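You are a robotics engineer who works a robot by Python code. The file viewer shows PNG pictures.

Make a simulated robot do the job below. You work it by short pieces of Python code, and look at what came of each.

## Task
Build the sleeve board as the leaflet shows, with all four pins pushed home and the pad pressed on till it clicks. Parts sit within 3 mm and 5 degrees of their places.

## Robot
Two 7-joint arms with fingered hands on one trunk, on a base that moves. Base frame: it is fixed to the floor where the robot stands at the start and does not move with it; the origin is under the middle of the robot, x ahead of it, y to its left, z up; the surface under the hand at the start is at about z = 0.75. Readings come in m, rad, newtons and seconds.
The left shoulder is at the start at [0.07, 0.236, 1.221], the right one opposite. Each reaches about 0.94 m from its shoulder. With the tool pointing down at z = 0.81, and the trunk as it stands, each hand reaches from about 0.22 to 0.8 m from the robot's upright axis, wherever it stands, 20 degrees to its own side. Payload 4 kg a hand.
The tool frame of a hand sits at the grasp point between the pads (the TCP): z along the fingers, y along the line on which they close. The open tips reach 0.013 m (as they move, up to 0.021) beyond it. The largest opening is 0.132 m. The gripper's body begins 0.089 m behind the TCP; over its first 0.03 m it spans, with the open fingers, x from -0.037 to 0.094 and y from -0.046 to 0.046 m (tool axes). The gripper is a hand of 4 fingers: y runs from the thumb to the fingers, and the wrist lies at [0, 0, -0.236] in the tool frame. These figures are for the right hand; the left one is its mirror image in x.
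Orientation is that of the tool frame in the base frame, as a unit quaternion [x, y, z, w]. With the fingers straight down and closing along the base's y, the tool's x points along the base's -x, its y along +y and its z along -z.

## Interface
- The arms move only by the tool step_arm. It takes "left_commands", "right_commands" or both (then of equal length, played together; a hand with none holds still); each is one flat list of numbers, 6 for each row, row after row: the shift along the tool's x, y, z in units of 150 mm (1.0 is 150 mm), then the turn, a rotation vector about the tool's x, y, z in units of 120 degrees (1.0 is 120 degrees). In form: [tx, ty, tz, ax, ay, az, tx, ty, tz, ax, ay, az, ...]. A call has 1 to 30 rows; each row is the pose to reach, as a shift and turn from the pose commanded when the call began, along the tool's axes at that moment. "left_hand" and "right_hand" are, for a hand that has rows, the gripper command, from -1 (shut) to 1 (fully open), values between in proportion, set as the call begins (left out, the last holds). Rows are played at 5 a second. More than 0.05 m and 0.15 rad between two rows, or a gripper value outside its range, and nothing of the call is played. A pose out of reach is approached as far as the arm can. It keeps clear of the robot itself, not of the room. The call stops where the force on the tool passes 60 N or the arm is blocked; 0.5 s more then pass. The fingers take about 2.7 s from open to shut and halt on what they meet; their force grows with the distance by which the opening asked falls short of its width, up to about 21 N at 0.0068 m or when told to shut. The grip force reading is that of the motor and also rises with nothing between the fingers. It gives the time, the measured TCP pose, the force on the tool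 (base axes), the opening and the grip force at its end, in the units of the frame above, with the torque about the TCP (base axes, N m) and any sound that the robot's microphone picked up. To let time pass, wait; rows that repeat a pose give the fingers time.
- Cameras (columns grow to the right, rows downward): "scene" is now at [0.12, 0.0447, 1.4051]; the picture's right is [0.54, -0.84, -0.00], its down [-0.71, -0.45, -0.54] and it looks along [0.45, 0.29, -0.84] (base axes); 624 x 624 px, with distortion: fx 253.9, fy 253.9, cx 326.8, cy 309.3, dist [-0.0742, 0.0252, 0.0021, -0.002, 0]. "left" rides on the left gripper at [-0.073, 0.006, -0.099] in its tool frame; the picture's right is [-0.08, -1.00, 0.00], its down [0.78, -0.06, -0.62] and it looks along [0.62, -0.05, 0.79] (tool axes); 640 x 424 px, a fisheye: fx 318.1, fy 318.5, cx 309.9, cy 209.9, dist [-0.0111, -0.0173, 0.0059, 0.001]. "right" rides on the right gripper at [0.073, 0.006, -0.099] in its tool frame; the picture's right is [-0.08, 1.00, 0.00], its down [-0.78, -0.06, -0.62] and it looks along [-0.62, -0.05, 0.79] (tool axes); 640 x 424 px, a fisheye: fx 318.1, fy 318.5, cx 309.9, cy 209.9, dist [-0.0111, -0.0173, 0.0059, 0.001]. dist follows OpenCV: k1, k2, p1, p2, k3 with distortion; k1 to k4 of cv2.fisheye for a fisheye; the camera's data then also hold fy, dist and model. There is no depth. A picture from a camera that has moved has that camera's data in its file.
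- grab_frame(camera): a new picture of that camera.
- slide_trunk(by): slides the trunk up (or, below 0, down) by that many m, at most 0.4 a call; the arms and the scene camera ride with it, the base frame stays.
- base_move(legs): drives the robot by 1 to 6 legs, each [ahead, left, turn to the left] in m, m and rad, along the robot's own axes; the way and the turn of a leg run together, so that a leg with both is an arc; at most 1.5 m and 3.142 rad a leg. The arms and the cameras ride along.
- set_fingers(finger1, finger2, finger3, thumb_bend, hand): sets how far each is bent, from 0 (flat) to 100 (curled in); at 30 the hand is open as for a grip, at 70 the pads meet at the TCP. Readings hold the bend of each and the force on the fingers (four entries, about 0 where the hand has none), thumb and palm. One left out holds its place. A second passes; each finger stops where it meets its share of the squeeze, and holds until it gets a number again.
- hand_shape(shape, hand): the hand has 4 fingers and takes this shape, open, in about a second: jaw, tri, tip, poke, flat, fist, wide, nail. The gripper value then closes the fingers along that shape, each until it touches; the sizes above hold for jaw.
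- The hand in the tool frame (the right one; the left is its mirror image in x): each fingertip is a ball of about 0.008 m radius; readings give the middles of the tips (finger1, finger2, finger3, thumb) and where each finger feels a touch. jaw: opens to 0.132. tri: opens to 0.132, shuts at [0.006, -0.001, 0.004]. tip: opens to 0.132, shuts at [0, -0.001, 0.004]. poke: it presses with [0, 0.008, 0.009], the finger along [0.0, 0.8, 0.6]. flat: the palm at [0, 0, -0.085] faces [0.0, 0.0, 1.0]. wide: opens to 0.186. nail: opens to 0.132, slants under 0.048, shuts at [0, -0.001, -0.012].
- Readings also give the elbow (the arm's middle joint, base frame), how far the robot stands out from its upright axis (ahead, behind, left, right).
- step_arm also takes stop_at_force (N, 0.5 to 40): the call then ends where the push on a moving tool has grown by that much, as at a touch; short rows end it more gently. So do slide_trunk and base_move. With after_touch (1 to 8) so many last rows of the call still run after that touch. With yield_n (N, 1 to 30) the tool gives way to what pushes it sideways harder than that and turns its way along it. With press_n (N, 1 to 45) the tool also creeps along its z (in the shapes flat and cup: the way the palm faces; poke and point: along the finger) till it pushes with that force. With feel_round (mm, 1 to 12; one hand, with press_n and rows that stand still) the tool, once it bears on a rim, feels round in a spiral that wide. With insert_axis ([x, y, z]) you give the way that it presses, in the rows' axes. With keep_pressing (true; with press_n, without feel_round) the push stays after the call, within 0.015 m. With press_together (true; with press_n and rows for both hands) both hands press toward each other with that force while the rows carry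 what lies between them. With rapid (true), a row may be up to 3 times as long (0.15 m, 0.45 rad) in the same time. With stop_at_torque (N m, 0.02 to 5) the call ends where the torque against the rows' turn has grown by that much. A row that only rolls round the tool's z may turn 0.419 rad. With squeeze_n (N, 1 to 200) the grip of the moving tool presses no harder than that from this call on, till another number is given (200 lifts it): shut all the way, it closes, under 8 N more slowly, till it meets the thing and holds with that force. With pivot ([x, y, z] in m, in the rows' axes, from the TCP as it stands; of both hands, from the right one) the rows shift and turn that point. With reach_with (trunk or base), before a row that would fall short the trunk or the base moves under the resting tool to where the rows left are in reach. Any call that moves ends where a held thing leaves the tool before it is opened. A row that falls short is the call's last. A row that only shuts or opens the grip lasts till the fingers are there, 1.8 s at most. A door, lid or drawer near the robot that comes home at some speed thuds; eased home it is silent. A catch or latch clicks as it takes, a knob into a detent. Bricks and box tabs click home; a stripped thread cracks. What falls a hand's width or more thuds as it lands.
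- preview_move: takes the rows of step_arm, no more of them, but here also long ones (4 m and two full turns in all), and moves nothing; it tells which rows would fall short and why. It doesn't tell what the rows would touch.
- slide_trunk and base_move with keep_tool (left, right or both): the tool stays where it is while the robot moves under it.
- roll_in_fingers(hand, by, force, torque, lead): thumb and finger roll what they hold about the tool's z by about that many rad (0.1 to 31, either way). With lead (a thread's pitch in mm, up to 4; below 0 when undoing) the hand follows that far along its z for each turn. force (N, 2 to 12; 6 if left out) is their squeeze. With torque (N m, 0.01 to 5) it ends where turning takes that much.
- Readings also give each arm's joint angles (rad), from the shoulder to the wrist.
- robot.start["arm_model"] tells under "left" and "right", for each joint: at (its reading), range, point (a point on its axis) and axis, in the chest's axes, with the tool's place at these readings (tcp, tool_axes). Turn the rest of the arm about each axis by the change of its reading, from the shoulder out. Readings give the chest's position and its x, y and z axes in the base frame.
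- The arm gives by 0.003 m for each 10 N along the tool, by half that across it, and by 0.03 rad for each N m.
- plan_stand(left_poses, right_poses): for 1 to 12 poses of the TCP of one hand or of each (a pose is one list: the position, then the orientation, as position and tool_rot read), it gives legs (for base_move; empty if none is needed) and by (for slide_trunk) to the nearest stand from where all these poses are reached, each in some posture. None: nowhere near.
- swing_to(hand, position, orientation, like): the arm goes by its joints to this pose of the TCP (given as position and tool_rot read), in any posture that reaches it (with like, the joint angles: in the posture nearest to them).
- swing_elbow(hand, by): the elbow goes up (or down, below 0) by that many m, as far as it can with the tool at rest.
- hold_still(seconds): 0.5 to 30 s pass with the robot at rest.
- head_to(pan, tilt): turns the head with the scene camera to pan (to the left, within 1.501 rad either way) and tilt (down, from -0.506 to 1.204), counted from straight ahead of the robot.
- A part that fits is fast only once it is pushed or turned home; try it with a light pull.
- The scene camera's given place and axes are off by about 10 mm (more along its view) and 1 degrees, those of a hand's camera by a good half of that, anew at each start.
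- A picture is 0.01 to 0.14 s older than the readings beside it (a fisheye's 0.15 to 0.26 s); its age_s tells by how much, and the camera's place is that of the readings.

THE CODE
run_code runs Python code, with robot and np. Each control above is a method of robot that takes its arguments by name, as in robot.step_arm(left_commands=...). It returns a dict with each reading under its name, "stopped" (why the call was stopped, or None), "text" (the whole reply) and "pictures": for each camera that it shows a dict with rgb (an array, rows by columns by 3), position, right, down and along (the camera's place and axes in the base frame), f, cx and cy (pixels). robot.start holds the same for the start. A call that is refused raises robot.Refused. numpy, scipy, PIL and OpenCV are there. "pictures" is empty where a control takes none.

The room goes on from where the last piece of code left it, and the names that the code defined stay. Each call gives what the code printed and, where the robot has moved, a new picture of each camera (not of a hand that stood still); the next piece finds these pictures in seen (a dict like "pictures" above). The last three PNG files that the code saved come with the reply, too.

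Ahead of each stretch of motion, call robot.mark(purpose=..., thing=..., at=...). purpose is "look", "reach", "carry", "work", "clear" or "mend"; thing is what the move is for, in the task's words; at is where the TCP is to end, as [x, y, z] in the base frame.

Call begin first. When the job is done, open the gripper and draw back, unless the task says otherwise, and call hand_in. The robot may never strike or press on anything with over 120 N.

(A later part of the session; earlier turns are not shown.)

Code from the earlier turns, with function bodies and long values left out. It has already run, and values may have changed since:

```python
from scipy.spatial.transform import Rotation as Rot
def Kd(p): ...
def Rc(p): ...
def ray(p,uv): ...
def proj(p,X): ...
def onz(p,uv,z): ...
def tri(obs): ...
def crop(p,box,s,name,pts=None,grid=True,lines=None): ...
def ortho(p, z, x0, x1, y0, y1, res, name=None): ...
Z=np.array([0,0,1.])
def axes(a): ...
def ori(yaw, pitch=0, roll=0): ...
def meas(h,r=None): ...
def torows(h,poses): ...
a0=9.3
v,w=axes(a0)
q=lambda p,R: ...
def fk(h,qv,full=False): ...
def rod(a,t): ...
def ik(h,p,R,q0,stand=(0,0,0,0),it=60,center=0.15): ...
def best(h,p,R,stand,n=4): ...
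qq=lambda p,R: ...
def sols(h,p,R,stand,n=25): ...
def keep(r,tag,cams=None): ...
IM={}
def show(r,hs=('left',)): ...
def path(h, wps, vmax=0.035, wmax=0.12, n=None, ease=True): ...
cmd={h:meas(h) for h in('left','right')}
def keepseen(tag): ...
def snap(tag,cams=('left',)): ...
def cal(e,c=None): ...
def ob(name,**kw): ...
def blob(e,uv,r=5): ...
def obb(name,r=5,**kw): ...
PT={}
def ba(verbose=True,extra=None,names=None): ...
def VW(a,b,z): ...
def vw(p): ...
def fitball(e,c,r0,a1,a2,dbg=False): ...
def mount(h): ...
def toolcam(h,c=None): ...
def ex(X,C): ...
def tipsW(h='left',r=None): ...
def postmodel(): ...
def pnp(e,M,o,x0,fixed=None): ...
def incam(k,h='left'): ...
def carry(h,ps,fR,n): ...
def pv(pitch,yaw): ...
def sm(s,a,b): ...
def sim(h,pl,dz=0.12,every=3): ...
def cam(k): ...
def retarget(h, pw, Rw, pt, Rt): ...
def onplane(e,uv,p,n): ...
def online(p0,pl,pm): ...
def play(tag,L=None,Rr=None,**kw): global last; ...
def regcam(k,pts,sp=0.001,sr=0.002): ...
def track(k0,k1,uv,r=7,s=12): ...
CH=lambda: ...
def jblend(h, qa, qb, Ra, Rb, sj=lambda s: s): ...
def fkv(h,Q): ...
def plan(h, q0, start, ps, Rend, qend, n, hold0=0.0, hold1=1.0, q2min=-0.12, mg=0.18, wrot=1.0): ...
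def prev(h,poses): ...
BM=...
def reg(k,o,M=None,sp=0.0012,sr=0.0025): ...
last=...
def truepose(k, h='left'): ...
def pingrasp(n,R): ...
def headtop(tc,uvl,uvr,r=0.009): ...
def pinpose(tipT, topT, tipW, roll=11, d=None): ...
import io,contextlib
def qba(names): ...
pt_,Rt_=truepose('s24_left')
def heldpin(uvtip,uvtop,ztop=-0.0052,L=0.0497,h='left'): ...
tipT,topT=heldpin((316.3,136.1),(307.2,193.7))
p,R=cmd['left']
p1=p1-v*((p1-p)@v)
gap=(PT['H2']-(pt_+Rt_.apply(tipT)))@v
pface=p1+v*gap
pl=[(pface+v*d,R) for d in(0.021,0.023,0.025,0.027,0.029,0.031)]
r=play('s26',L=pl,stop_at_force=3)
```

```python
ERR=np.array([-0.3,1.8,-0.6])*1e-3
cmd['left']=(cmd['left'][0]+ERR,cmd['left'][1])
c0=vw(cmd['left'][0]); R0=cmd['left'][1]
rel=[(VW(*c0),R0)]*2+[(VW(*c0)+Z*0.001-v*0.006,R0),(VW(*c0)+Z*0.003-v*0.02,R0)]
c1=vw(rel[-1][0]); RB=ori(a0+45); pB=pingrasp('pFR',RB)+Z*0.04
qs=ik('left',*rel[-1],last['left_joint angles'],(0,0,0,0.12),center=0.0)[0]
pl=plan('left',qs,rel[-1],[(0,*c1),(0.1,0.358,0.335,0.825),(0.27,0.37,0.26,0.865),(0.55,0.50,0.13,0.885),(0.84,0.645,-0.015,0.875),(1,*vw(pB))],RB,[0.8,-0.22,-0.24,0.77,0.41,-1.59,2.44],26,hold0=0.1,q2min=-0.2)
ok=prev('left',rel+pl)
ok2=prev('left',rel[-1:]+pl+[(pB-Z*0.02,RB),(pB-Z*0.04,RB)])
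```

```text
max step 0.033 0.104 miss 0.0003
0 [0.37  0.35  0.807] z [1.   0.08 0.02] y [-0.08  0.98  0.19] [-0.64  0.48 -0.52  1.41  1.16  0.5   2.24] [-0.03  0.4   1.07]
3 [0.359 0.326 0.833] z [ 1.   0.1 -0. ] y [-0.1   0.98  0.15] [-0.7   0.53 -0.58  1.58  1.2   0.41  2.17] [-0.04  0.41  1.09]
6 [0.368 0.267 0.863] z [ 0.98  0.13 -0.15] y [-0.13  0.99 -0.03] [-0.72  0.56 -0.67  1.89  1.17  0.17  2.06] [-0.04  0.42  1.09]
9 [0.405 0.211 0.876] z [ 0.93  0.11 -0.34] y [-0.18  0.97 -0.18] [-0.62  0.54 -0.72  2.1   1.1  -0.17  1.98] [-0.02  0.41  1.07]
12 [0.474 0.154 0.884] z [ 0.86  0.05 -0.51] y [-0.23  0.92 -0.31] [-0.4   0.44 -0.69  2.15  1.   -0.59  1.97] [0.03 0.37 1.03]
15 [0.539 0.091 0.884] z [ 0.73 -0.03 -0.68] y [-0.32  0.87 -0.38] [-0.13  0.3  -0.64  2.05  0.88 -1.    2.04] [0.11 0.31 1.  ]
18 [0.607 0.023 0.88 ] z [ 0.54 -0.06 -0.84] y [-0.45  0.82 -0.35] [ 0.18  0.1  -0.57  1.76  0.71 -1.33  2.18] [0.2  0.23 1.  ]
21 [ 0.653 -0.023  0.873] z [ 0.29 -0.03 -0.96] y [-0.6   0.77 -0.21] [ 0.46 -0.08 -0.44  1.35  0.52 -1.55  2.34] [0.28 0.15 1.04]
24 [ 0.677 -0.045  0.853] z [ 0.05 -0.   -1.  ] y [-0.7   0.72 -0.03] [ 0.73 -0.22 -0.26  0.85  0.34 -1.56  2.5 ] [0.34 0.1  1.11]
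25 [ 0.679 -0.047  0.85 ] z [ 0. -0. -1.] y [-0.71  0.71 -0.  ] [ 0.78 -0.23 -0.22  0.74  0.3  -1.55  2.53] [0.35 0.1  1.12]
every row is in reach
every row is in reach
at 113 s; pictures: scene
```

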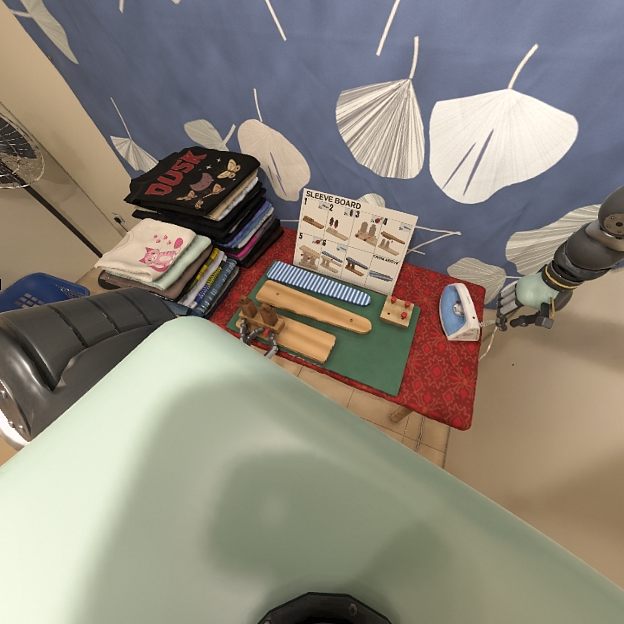

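```python
robot.mark(purpose='clear',thing='pin',at=[float(x) for x in rel[-1][0]])
r=play('s27',L=rel+pl[:1],left_hand=-0.6); snap('s27')
robot.mark(purpose='reach',thing='second pin',at=[float(x) for x in pB])
if prev('left',pl[1:]):
    r=play('s28',L=pl[1:],left_hand=-0.5); print(r['left_fingertips'])
    snap('s28'); crop(IM['s28_left'],(160,0,460,240),4,'a.png'); crop(IM['s27_left'],(120,60,480,280),3.5,'b.png')
```

```text
t 114.8 stopped None sound None
left [0.3076 0.4043 0.8063] err [-0.7 -0.8 -1. ] [0.14 0.31 0.24] F [0.4, 0.2, -0.3] T [0.0, 0.04, -0.04] gap 0.0253 gf 0.1 
  q [-0.642, 0.48, -0.501, 1.405, 1.147, 0.503, 2.229] ff [0.0, 0.0, 0.1, 0.0, 0.0, 0.1]
every row is in reach
t 121.0 stopped None sound None
left [0.6769 0.064  0.849 ] err [-0.9  0.4 -0.5] [-0.05  0.1   0.06] F [-0.5, -0.2, 0.5] T [-0.01, -0.01, 0.0] gap 0.0321 gf 0.0 
  q [0.841, -0.29, -0.176, 0.628, 0.691, -1.48, 2.162] ff [0.1, 0.0, 0.0, 0.1, 0.1, 0.1]
[[-0.0232, 0.101, -0.01], [0.0, 0.0251, 0.0052], [0.0228, 0.1007, -0.0095], [0.0003, -0.0254, 0.0045]]
at 121 s; pictures: scene, left, a.png, b.png
```

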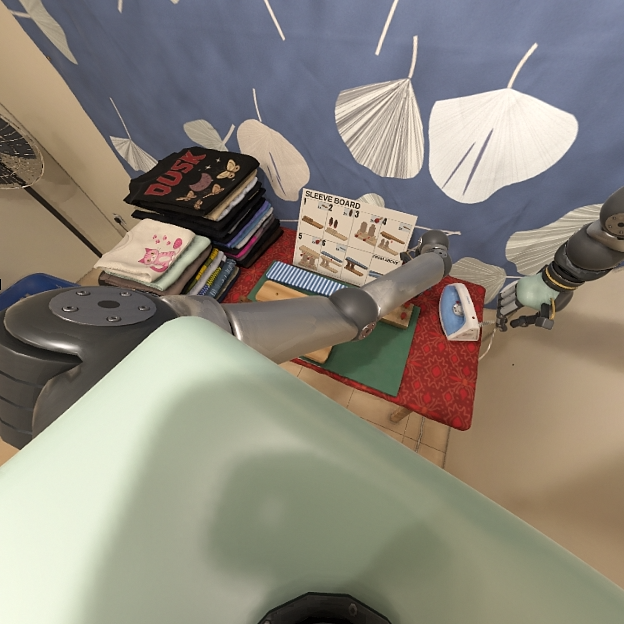

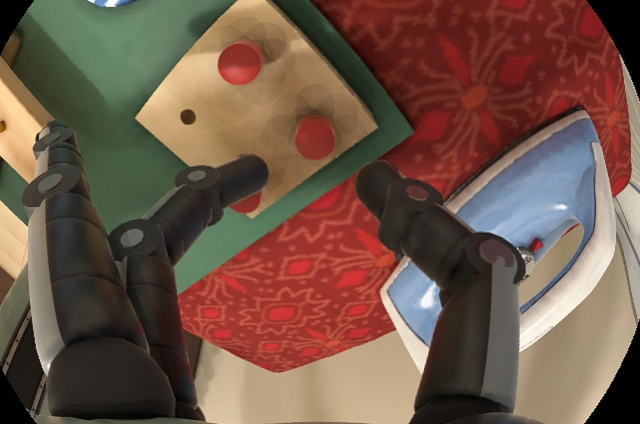

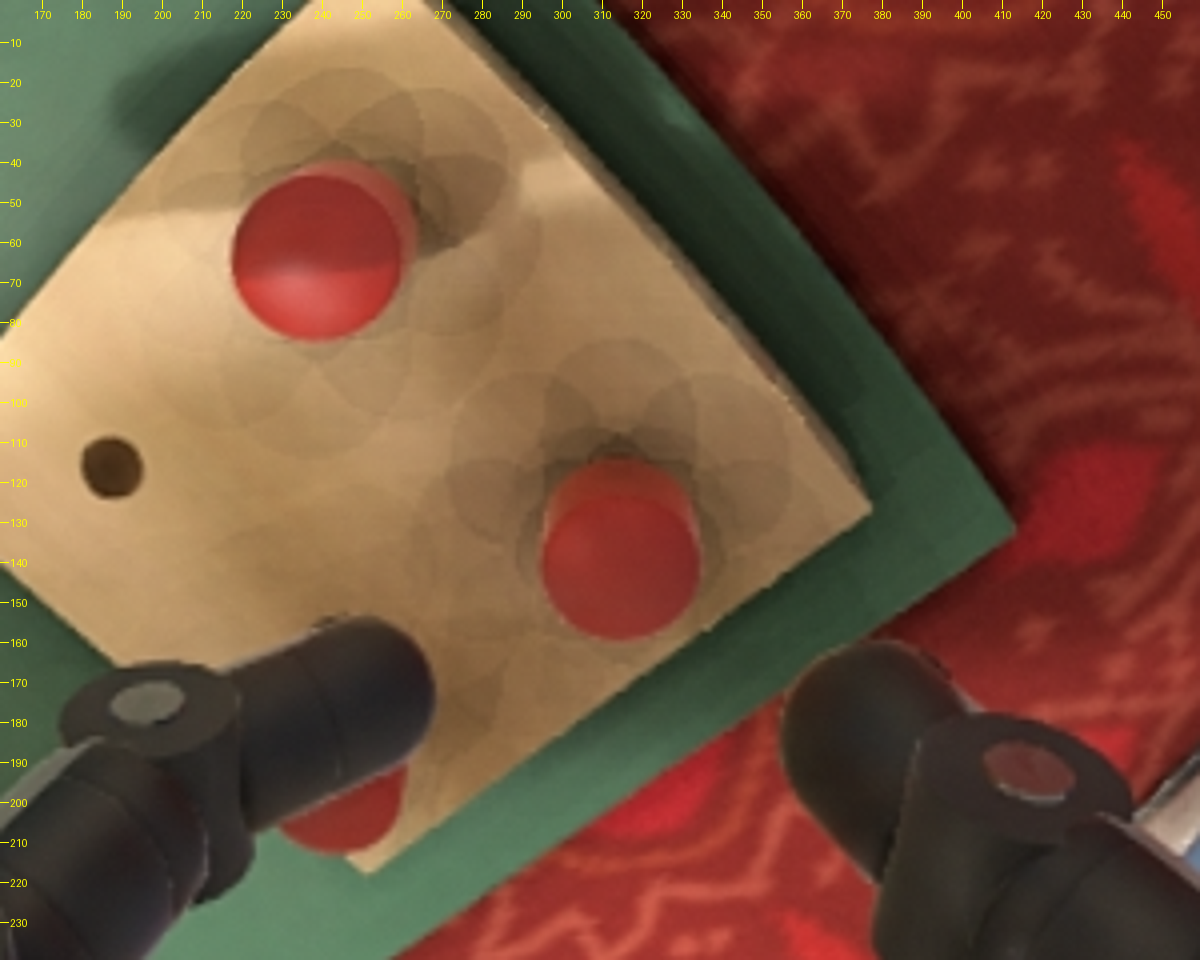

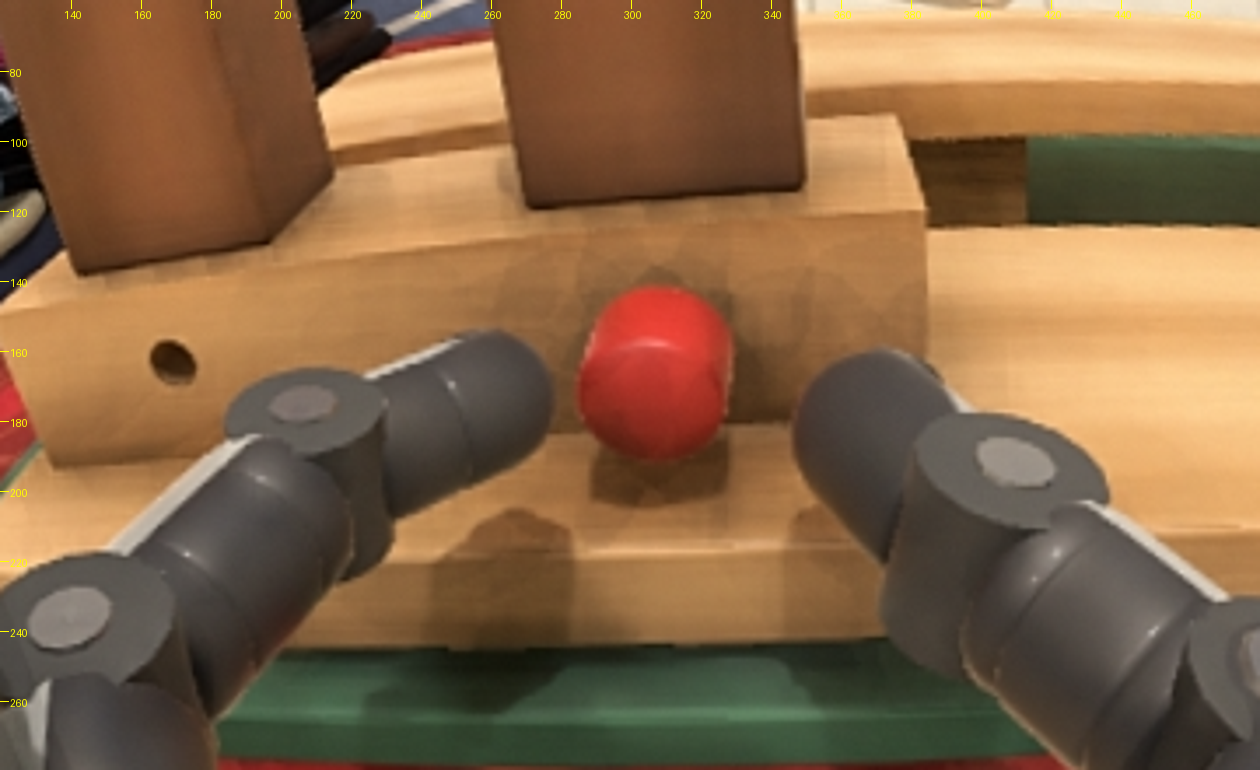

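```python
def regPT(k,o): 
    return reg(k,o,{n:tuple(vw(PT[n])) for n in o})
e=regPT('s28_left',{'pFR':(314.8,141.2),'pFL':(238.7,63.8),'holeNL':(187.4,116.3),'hFR':(377.6,126.6),'hNR':(251.6,217.8)})
pt_,Rt_=truepose('s28_left'); d=pt_-cmd['left'][0]; print('off',d)
pg=pingrasp('pFR',RB)-d
pl=path('left',[(pg+Z*0.015,RB),(pg,RB)],vmax=0.012)
if prev('left',pl):
    robot.mark(purpose='reach',thing='second pin',at=[float(x) for x in pg])
    r=play('s29',L=pl); snap('s29'); crop(IM['s29_left'],(220,120,400,260),7,'a.png')
```

```text
D [-0.1  0.7 -0.  -0.1  2.6  1.4] res [-0.7  0.3 -0.1 -0.5  0.2  0.1  0.3  0.3  0.5 -0.3]
off [-0.0002  0.0002 -0.0002]
every row is in reach
t 123.1 stopped None sound None
left [0.6777 0.0642 0.8082] err [-0.3  0.8 -1.5] [-0.05  0.1   0.06] F [-0.3, 0.3, -0.1] T [0.03, 0.01, 0.02] gap 0.0321 gf 0.1 
  q [0.88, -0.3, -0.075, 0.454, 0.562, -1.323, 2.251] ff [0.1, 0.1, 0.0, 0.0, 0.0, 0.0]
at 123 s; pictures: scene, left, a.png
```

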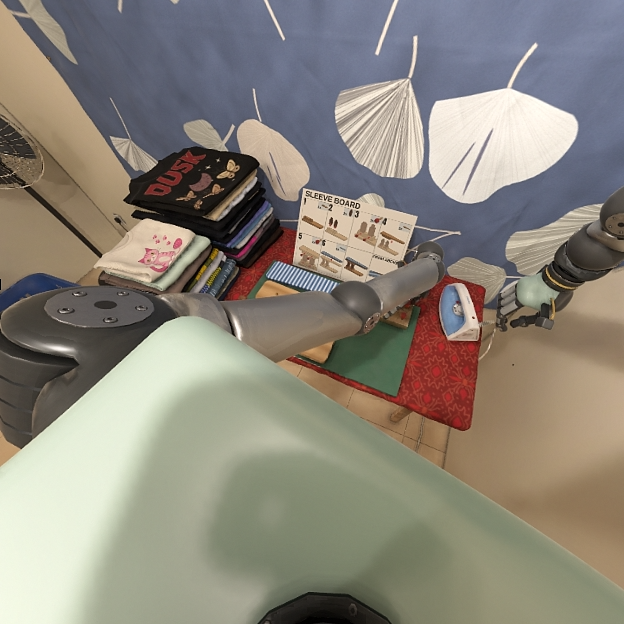

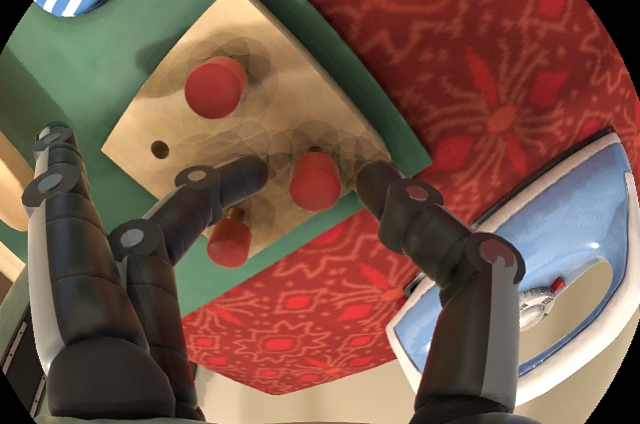

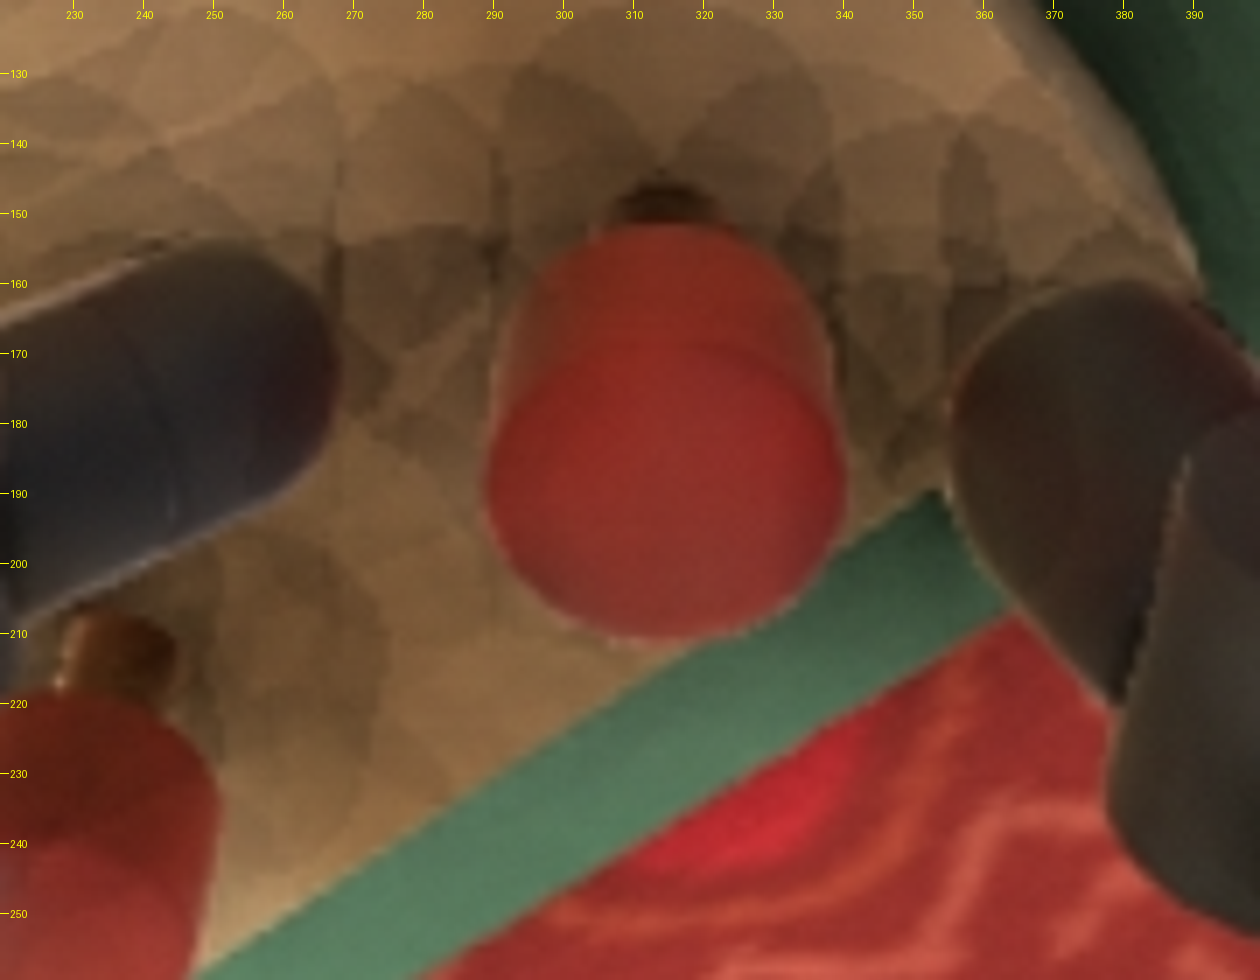

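```python
print('by width',headtop(toolcam('left'),(288.6,188),(340.4,191)))
robot.mark(purpose='reach',thing='second pin',at=[float(x) for x in pg])
r=play('s30',L=[cmd['left']],left_hand=-1); print(r['left_fingertips'])
p,R=cmd['left']
robot.mark(purpose='carry',thing='second pin',at=[float(x) for x in p+Z*0.04])
r=play('s30',L=[(p+Z*d,R) for d in(0.004,0.012,0.021,0.031,0.04)],stop_at_force=8); print(r['left_fingertips'])
snap('s30',('left','right')); crop(IM['s30_left'],(275,120,345,225),10,'a.png'); crop(IM['s30_right'],(440,100,560,220),8,'b.png')
```

```text
by width [-0.0023 -0.0007 -0.006 ]
t 124.7 stopped None sound None
left [0.6778 0.0642 0.8084] err [-0.2  0.8 -1.3] [-0.05  0.1   0.06] F [0.2, 0.1, 0.3] T [0.0, 0.01, 0.0] gap 0.0158 gf 21.1 
  q [0.881, -0.3, -0.075, 0.454, 0.562, -1.323, 2.253] ff [0.0, 18.1, 0.1, 0.1, 18.2, 0.0]
[[-0.023, 0.0891, 0.0], [0.0004, 0.0138, 0.0035], [0.0228, 0.0889, -0.0005], [0.0002, -0.0154, 0.0028]]
t 127.2 stopped None sound None
left [0.6763 0.0644 0.8484] err [-1.7  1.  -1.3] [0.   0.   0.06] F [0.3, -0.2, -0.3] T [-0.01, 0.01, 0.01] gap 0.0158 gf 20.8 
  q [0.838, -0.286, -0.185, 0.641, 0.691, -1.489, 2.164] ff [0.1, 18.2, 0.1, 0.0, 18.2, 0.0]
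[[-0.023, 0.0891, 0.0], [0.0004, 0.0138, 0.0035], [0.0238, 0.0777, 0.0043], [0.0002, -0.0154, 0.0028]]
at 127 s; pictures: scene, left, a.png, b.png
```

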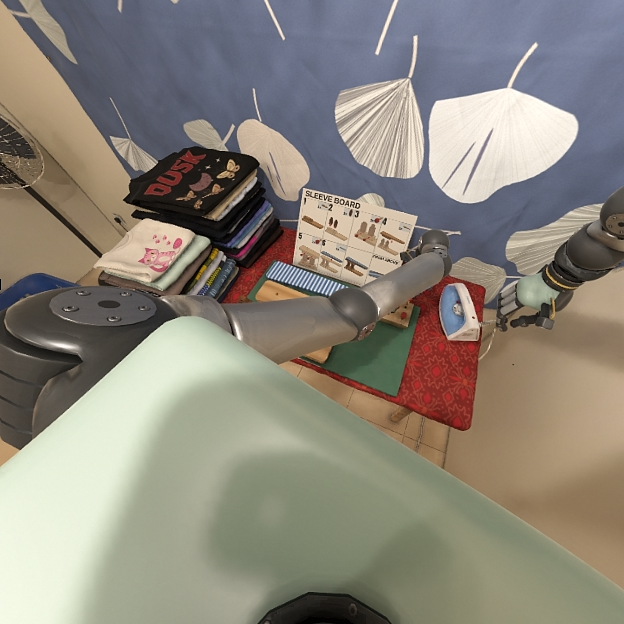

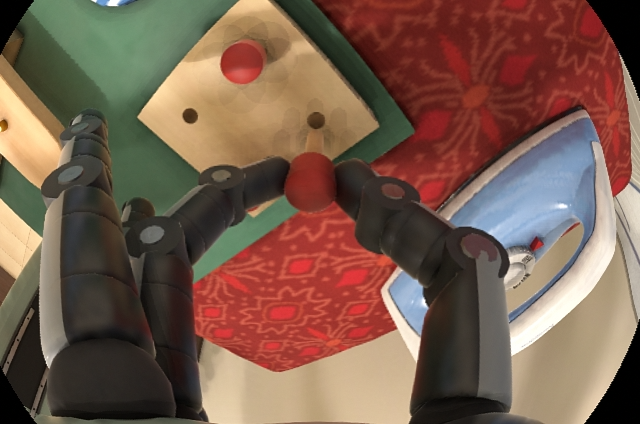

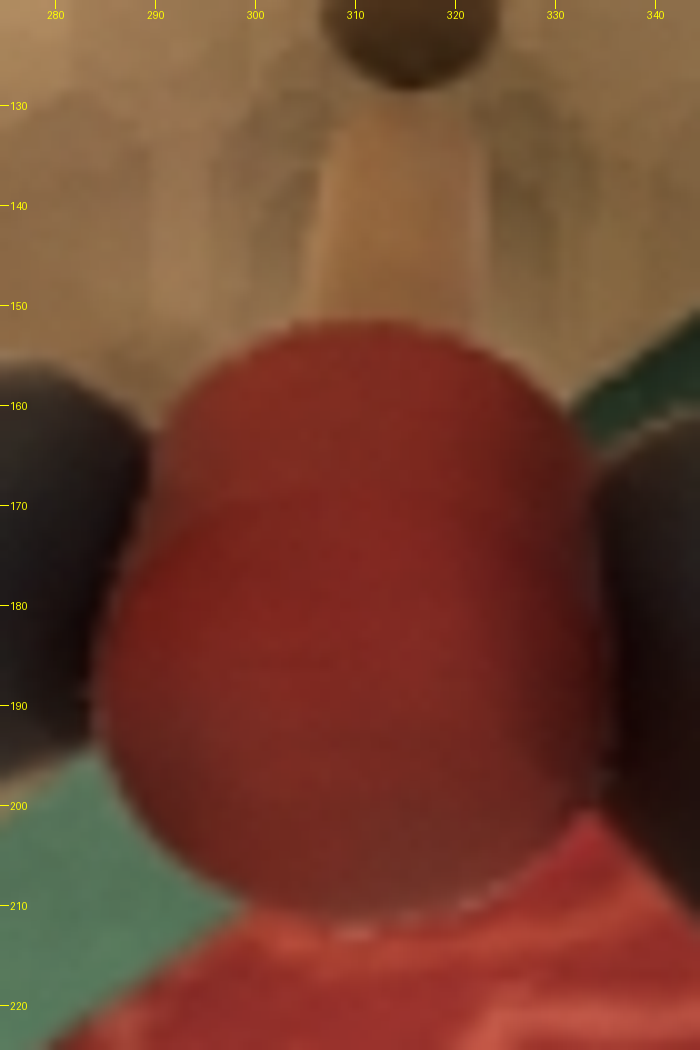

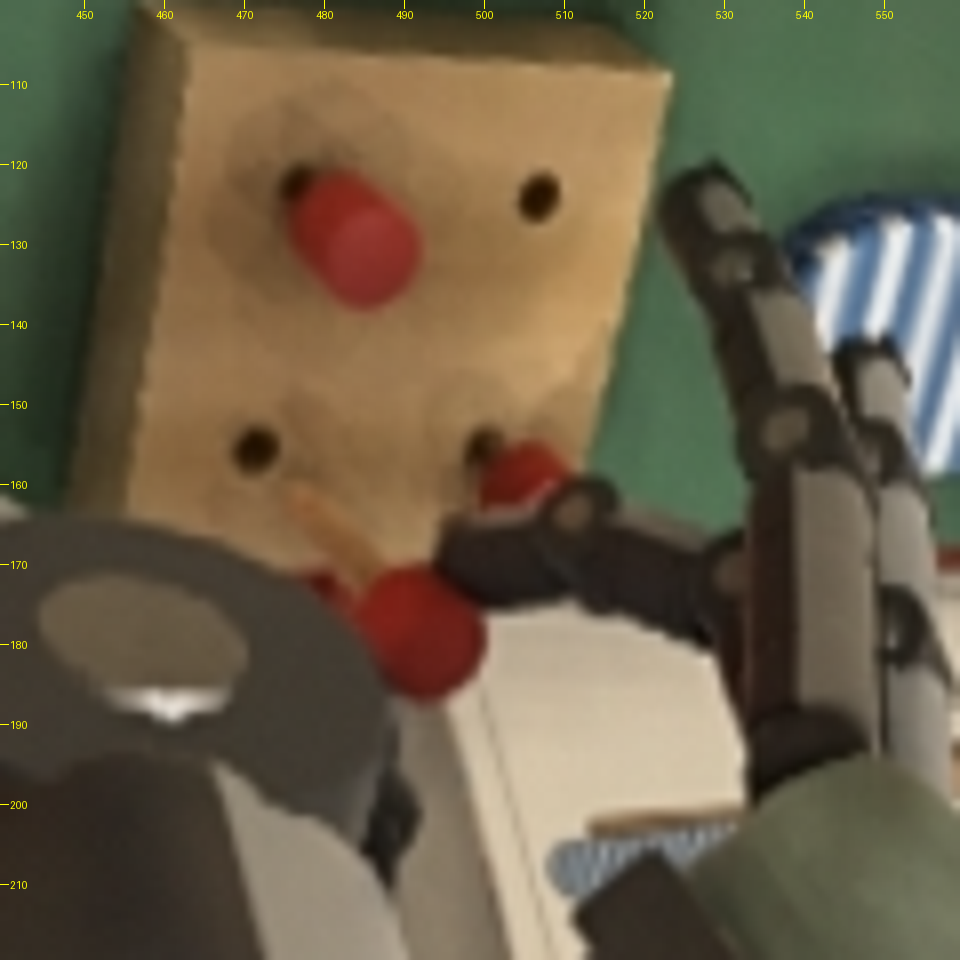

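```python
e=cal(IM['s1_left'])
for uv in[(161,128),(150,60),(143,20)]: print('pile',vw(onz(e,uv,0.76)),vw(onz(e,uv,0.82)))
e=cal(IM['s0_scene'])
for uv in[(190,305),(228,247),(205,280)]: print('pile',vw(onz(e,uv,0.76)),vw(onz(e,uv,0.82)))
tipT,topT=heldpin((315.3,133.6),(310.1,190.2),ztop=-0.0054); print(tipT,topT)
pE,RE=pinpose(tipT,topT,PT['H1']-v*0.007,roll=8)
print(vw(pE),[vw(pE+RE.apply(t)) for t in last['left_fingertips']])
c0=vw(cmd['left'][0]); cE=vw(pE)
pl=plan('left',last['left_joint angles'],cmd['left'],[(0,*c0),(0.14,0.64,-0.01,0.875),(0.48,0.47,0.17,0.89),(0.7,0.355,0.29,0.865),(0.88,0.343,0.41,0.82),(1,*cE)],RE,[-0.7,0.6,-0.4,1.35,1.1,0.55,2.4],27,hold0=0.0,hold1=0.88,q2min=-0.25)
ok=prev('left',pl+[(pE+v*0.04,RE)])
```

```text
pile [0.3468 0.6029 0.76  ] [0.3681 0.5685 0.82  ]
pile [0.4715 0.5887 0.76  ] [0.4774 0.556  0.82  ]
pile [0.5424 0.5858 0.76  ] [0.5395 0.5535 0.82  ]
pile [0.3529 0.5905 0.76  ] [0.3316 0.5385 0.82  ]
pile [0.6168 0.6293 0.76  ] [0.5714 0.5738 0.82  ]
pile [0.4548 0.6096 0.76  ] [0.4241 0.5559 0.82  ]
[-0.0009 -0.0018  0.0442] [-0.0014  0.0007 -0.0054]
[0.3595 0.4338 0.7993] [array([0.3548, 0.5187, 0.8345]), array([0.3623, 0.4477, 0.8009]), array([0.3601, 0.5142, 0.7866]), array([0.363 , 0.4188, 0.797 ])]
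max step 0.033 0.103 miss 0.0001
0 [ 0.676 -0.044  0.853] z [ 0.05 -0.   -1.  ] y [-0.7   0.71 -0.03] [ 0.77 -0.26 -0.24  0.77  0.72 -1.52  2.14] [0.35 0.09 1.12]
3 [ 0.645 -0.015  0.874] z [ 0.28 -0.03 -0.96] y [-0.62  0.75 -0.2 ] [ 0.48 -0.09 -0.48  1.35  0.88 -1.57  2.05] [0.28 0.15 1.04]
6 [0.596 0.035 0.882] z [ 0.54 -0.02 -0.84] y [-0.49  0.8  -0.34] [ 0.19  0.11 -0.63  1.78  1.   -1.35  1.99] [0.21 0.23 1.  ]
9 [0.534 0.102 0.888] z [ 0.73  0.03 -0.68] y [-0.38  0.85 -0.37] [-0.09  0.31 -0.71  2.06  1.09 -1.01  1.95] [0.12 0.31 1.  ]
12 [0.47 0.17 0.89] z [ 0.86  0.11 -0.5 ] y [-0.3   0.9  -0.32] [-0.36  0.49 -0.77  2.17  1.15 -0.59  1.98] [0.05 0.38 1.03]
15 [0.396 0.233 0.881] z [ 0.93  0.15 -0.33] y [-0.23  0.95 -0.23] [-0.61  0.61 -0.78  2.11  1.22 -0.18  2.07] [-0.01  0.43  1.08]
18 [0.353 0.301 0.862] z [ 0.98  0.14 -0.15] y [-0.15  0.98 -0.1 ] [-0.74  0.66 -0.72  1.88  1.27  0.14  2.24] [-0.03  0.45  1.11]
21 [0.344 0.389 0.831] z [ 1.    0.1  -0.02] y [-0.09  0.99  0.06] [-0.73  0.65 -0.6   1.51  1.29  0.37  2.45] [-0.03  0.44  1.11]
24 [0.35  0.429 0.807] z [1.   0.05 0.02] y [-0.05  0.99  0.14] [-0.66  0.6  -0.53  1.25  1.27  0.51  2.56] [-0.02  0.43  1.09]
26 [0.359 0.434 0.799] z [1.   0.05 0.02] y [-0.05  0.99  0.14] [-0.62  0.59 -0.52  1.2   1.25  0.53  2.58] [-0.01  0.42  1.08]
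every row is in reach
at 127 s; pictures: scene
```

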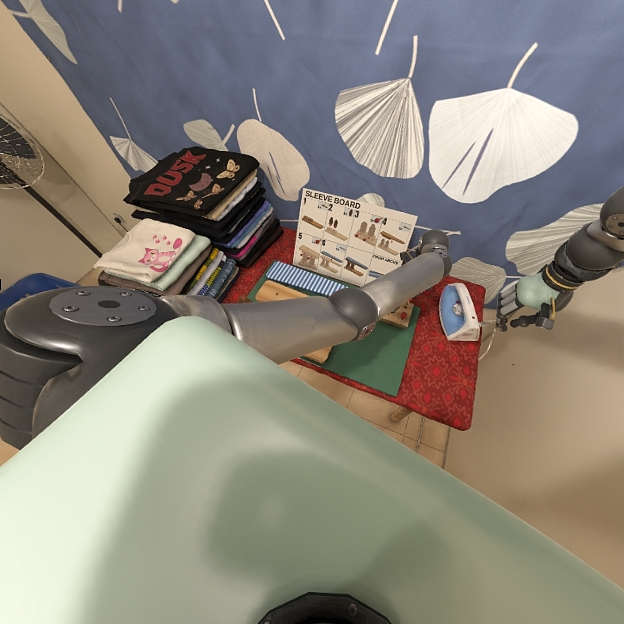

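```python
robot.mark(purpose='carry',thing='second pin',at=[float(x) for x in pE])
r=play('s31',L=pl); print(tipsW())
snap('s31'); crop(IM['s31_left'],(270,90,370,225),9,'a.png'); crop(IM['s31_left'],(200,20,560,240),3.5,'b.png')
for roll in(20,30,45,55):
    for ww in(0.2,0.24,0.28):
        q_,e_,m,el=ik('right',VW(0.435,ww,0.795),ori(a0,0,roll),last['right_joint angles'],(0,0,0,0.12),center=0.3)
        print(roll,ww,np.round(q_,2),round(e_,3),round(m,2),np.round(el,2),end=' ')
        R=ori(a0,0,roll); prev('right',[(VW(0.5,-0.05,0.95),ori(a0,0,roll/2)),(VW(0.45,ww-0.08,0.86),R),(VW(0.435,ww,0.795),R)])
```

```text
t 133.6 stopped None sound None
left [0.2847 0.4866 0.7979] err [ 0.1  0.4 -1.4] [-0.08 -0.02  0.08] F [0.3, 0.2, 0.0] T [-0.02, 0.02, -0.03] gap 0.0151 gf 21.1 
  q [-0.651, 0.532, -0.389, 1.215, 1.14, 0.609, 2.52] ff [0.0, 18.1, 0.0, 0.0, 18.1, 0.0]
[[0.3548 0.5192 0.8329]
 [0.3624 0.4481 0.7995]
 [0.3601 0.5146 0.7851]
 [0.3632 0.4191 0.7956]]
20 0.2 [ 1.   -0.29 -1.67  0.96 -0.99 -0.28  0.93] 0.0 0.11 [ 0.34 -0.1   1.16] every row is in reach
20 0.24 [ 0.92 -0.4  -1.54  0.73 -1.01 -0.37  0.77] 0.028 0.0 [ 0.32 -0.07  1.15] right hand would fall short: row 3 (row 3: the arm would meet the robot's body; short by 0.035 m and 0.0 rad; the last pose is in reach with the trunk moved by -0.1 m; with reach_with the robot looks for a place from which the rows are in reach)
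20 0.28 [ 0.85 -0.4  -1.36  0.54 -0.98 -0.52  0.57] 0.137 0.0 [ 0.31 -0.07  1.14] right hand would fall short: row 3 (row 3: the arm would meet the robot's body; short by 0.078 m and 0.0 rad; no clear posture reaches the last pose from here; it does with the base 0.071 m ahead and 0.071 to the left; it does with the tool turned by [0.524, 0.087, 0.0] rad about the base axes; with reach_with the robot looks for a place from which the rows are in reach)
30 0.2 [ 1.   -0.16 -1.71  1.1  -0.8  -0.18  0.91] 0.0 0.24 [ 0.36 -0.15  1.15] every row is in reach
30 0.24 [ 0.95 -0.28 -1.65  0.94 -0.83 -0.21  0.83] 0.0 0.12 [ 0.34 -0.11  1.15] every row is in reach
30 0.28 [ 0.9  -0.4  -1.59  0.71 -0.84 -0.22  0.72] 0.025 0.0 [ 0.31 -0.07  1.15] right hand would fall short: row 3 (row 3: the arm would meet the robot's body; short by 0.031 m and 0.0 rad; the last pose is in reach with the trunk moved by -0.1 m; with reach_with the robot looks for a place from which the rows are in reach)
45 0.2 [ 0.94 -0.01 -1.74  1.18 -0.54 -0.    0.8 ] 0.0 0.39 [ 0.35 -0.2   1.13] every row is in reach
45 0.24 [ 0.91 -0.13 -1.71  1.05 -0.56 -0.01  0.78] 0.0 0.27 [ 0.34 -0.16  1.13] every row is in reach
45 0.28 [ 0.88 -0.26 -1.69  0.89 -0.58 -0.    0.74] 0.0 0.14 [ 0.32 -0.11  1.13] every row is in reach
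55 0.2 [ 0.88  0.04 -1.75  1.15 -0.38  0.16  0.73] 0.0 0.44 [ 0.34 -0.22  1.11] every row is in reach
55 0.24 [ 0.86 -0.07 -1.74  1.03 -0.4   0.16  0.72] 0.0 0.33 [ 0.33 -0.18  1.11] every row is in reach
55 0.28 [ 0.84 -0.2  -1.72  0.89 -0.42  0.17  0.7 ] 0.0 0.2 [ 0.32 -0.13  1.11] every row is in reach
at 134 s; pictures: scene, left, a.png, b.png
```

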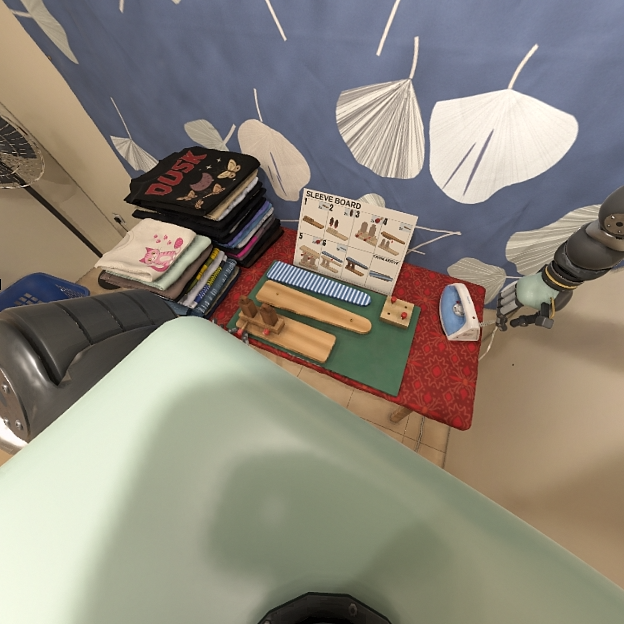

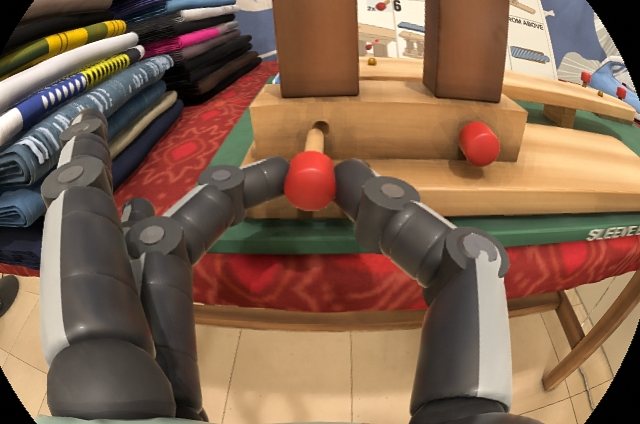

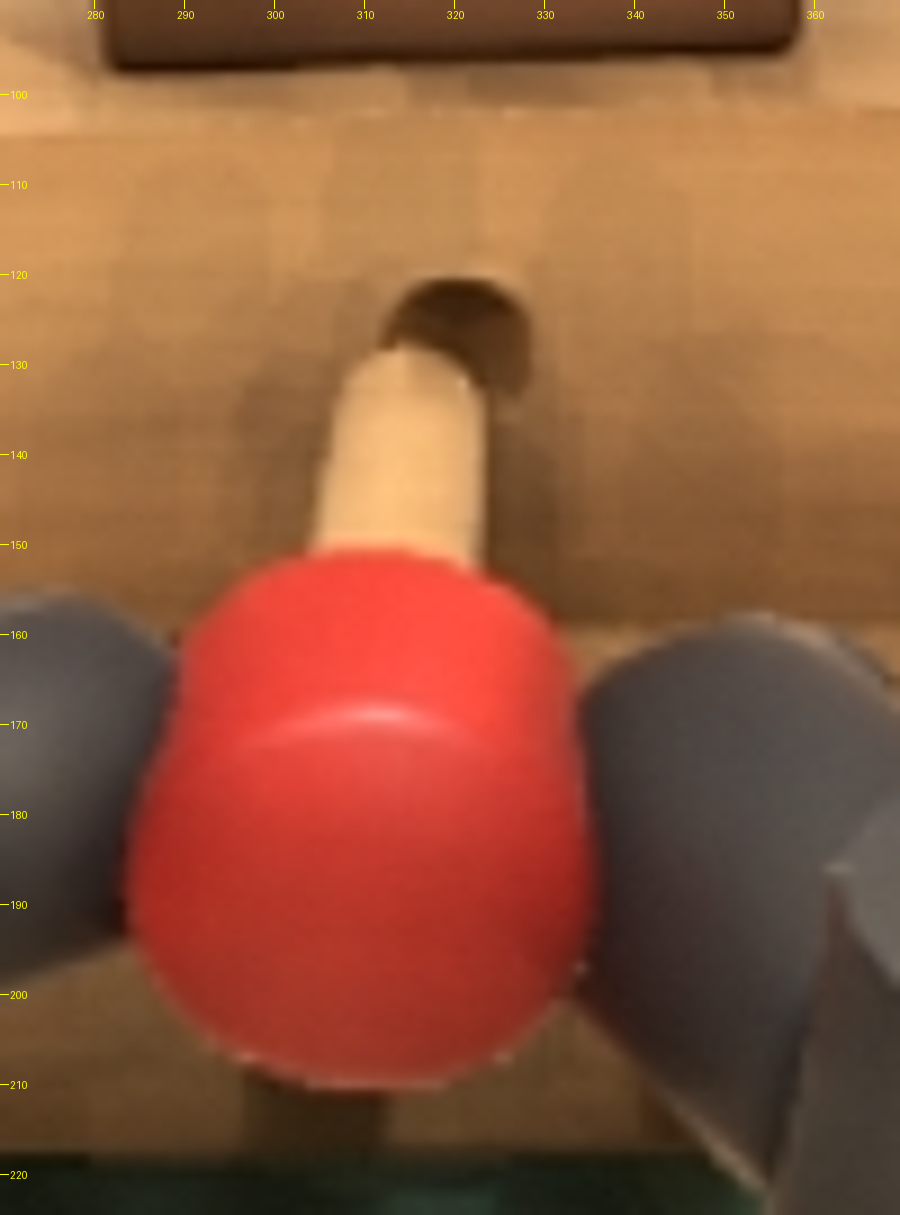

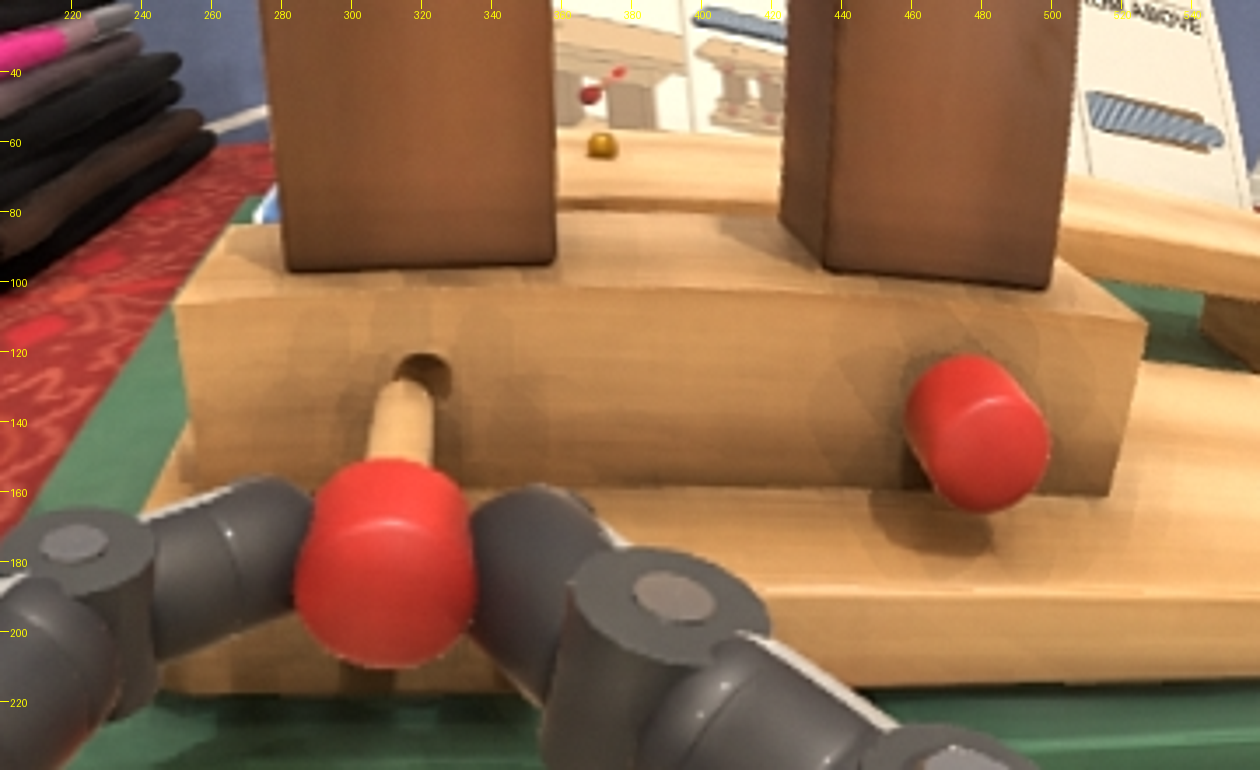

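```python
e=regPT('s31_left',{'H1':(320.2,127.2),'bFL':(249.2,106.3),'bFR':(527.3,111.8),'bFRb':(516.4,161)})
pt_,Rt_=truepose('s31_left')
tipT,topT=heldpin((314.9,132.6),(309.7,188.9),ztop=-0.0054)
print('tip',vw(pt_+Rt_.apply(tipT)),'top',vw(pt_+Rt_.apply(topT)),'hole',vw(PT['H1']))
def feed(tag,H,ds,f=3.5):
    p,R=cmd['left']; pface=p+(H-(pt_+Rt_.apply(tipT)))
    robot.mark(purpose='work',thing='pin',at=[float(x) for x in pface+v*ds[-1]])
    r=play(tag,L=[(pface+v*d,R) for d in ds],stop_at_force=f); print('in by',(meas('left')[0]-pface)@v); return pface
pface=feed('s32',PT['H1'],(-0.006,-0.004,-0.002,0,0.002,0.004,0.007,0.010,0.013,0.016,0.019,0.022,0.024,0.026))
snap('s32'); crop(IM['s32_left'],(200,60,560,280),3.5,'b.png')
```

```text
D [-2.1 -0.8 -0.5  0.8 -1.8 -0.4] res [ 0.2 -0.2 -0.2  0.2  0.3 -0.4 -0.5  0.4]
tip [0.4039 0.4366 0.8007] top [0.3542 0.4363 0.8006] hole [0.4107 0.4341 0.8008]
t 137.0 stopped stopped in row 14 (left hand): the force on the tool changed by as much as was asked; the commanded pose now lies on the row's line, as far along as the tool got sound None
left [0.314  0.4891 0.799 ] err [-0.1  0.6 -0.4] [-0.   -0.09  0.15] F [-0.9, 2.9, 0.0] T [0.01, -0.02, 0.04] gap 0.0153 gf 20.9 
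  q [-0.609, 0.55, -0.391, 1.232, 1.093, 0.569, 2.484] ff [0.0, 20.0, 0.0, 0.0, 17.7, 0.1]
   >> ["stopped in row 14 (left hand): the force on the tool changed by as much as was asked; the commanded pose now lies on the row's line, as far along as the tool got"]
in by 0.022639669545302683
at 137 s; pictures: scene, left, b.png
```

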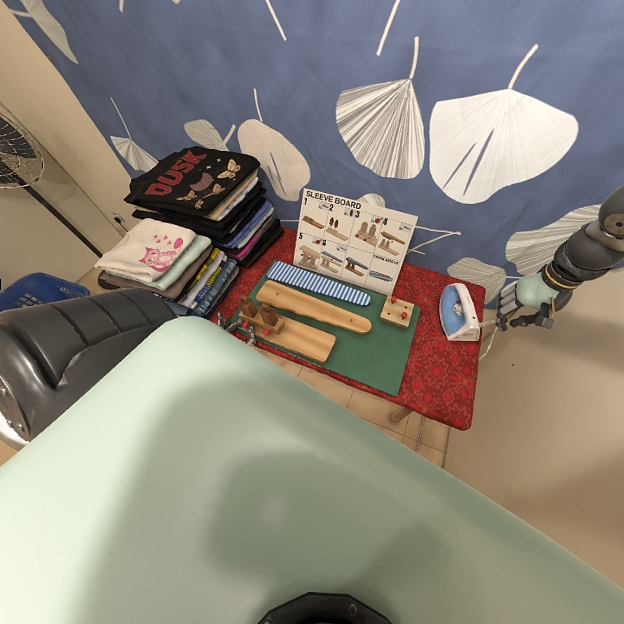

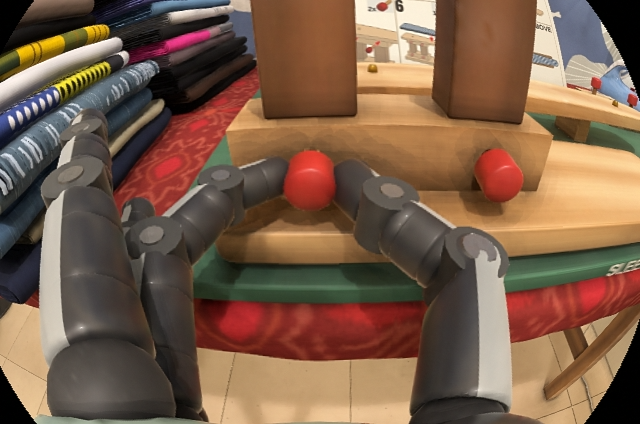

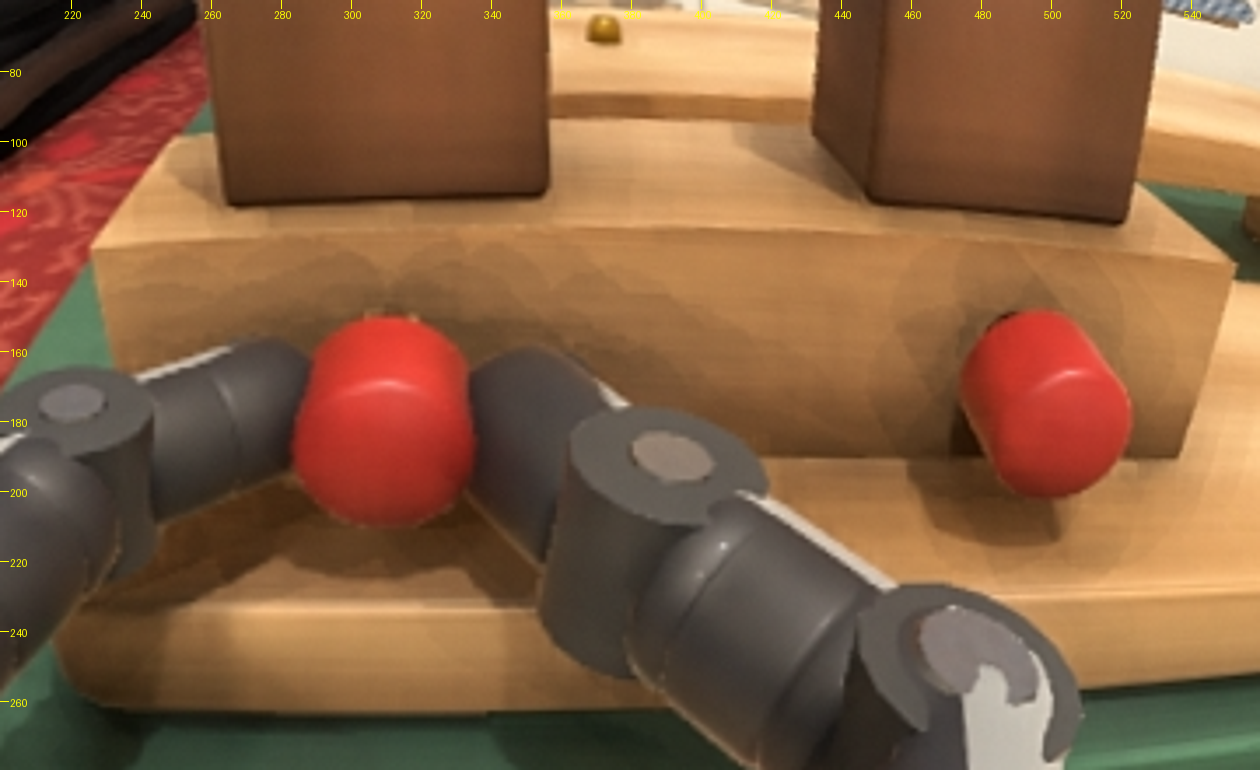

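```python
RS_=ori(a0,0,35); pS=VW(0.436,0.25,0.815)
plR=path('right',[(VW(0.52,-0.08,0.97),ori(a0,0,15)),(VW(0.45,0.16,0.88),RS_),(pS,RS_)],vmax=0.033); n=len(plR); print(n)
p,R=cmd['left']; Rpush=Rot.from_rotvec(np.radians(5)*Z)*Rot.from_rotvec(np.radians(11)*v)*ori(a0,90)
OFFL=np.array([0.0,-0.0008,0.0])
def pushpose(H,d):
    # middle fingertip on the pin's axis, its front d before the block's face
    return H-v*d-Rpush.apply([0,0.0065,0.013])+OFFL
pb=pushpose(PT['H1'],0.014+0.013+0.005); print(vw(p),vw(pb))
plL=[(p,R)]*2+[(p-v*0.006,R),(p-v*0.016,R)]+[(p-v*0.022,R)]+[(pb,Rpush)]*(n-5)
if prev('right',plR):
    robot.mark(purpose='reach',thing='base',at=[float(x) for x in pS])
    r=play('s33',L=plL,Rr=plR,left_hand=-0.6,right_hand=-1); print(tipsW('right'),r['right_elbow'])
    snap('s33',('left','right'))
```

```text
20
[0.3889 0.4313 0.7994] [0.3662 0.4258 0.7995]
every row is in reach
t 141.6 stopped None sound None
left [0.2933 0.4804 0.7998] err [0.7 1.  0.3] [-0.36 -0.03 -0.09] F [-0.3, -0.7, -0.5] T [-0.02, 0.0, -0.01] gap 0.0283 gf 0.0 
  q [-0.66, 0.538, -0.405, 1.286, 1.124, 0.536, 2.405] ff [0.0, 0.0, 0.1, 0.0, 0.0, 0.1]
right [0.3907 0.3175 0.8186] err [0.8 0.3 3.6] [ 0.26  0.13 -0.12] F [0.1, 0.1, 0.8] T [0.01, 0.0, 0.0] gap 0.0002 gf 21.1 
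  q [1.168, -0.284, -1.991, 1.068, -0.546, 0.03, 1.178] ff [0.0, 0.0, 0.1, 0.0, 0.1, 0.1]
[[0.4136 0.2462 0.8165]
 [0.437  0.2619 0.8192]
 [0.4588 0.246  0.8153]
 [0.437  0.2495 0.8175]] [0.3651, -0.1122, 1.2038]
at 142 s; pictures: scene, right, left
```

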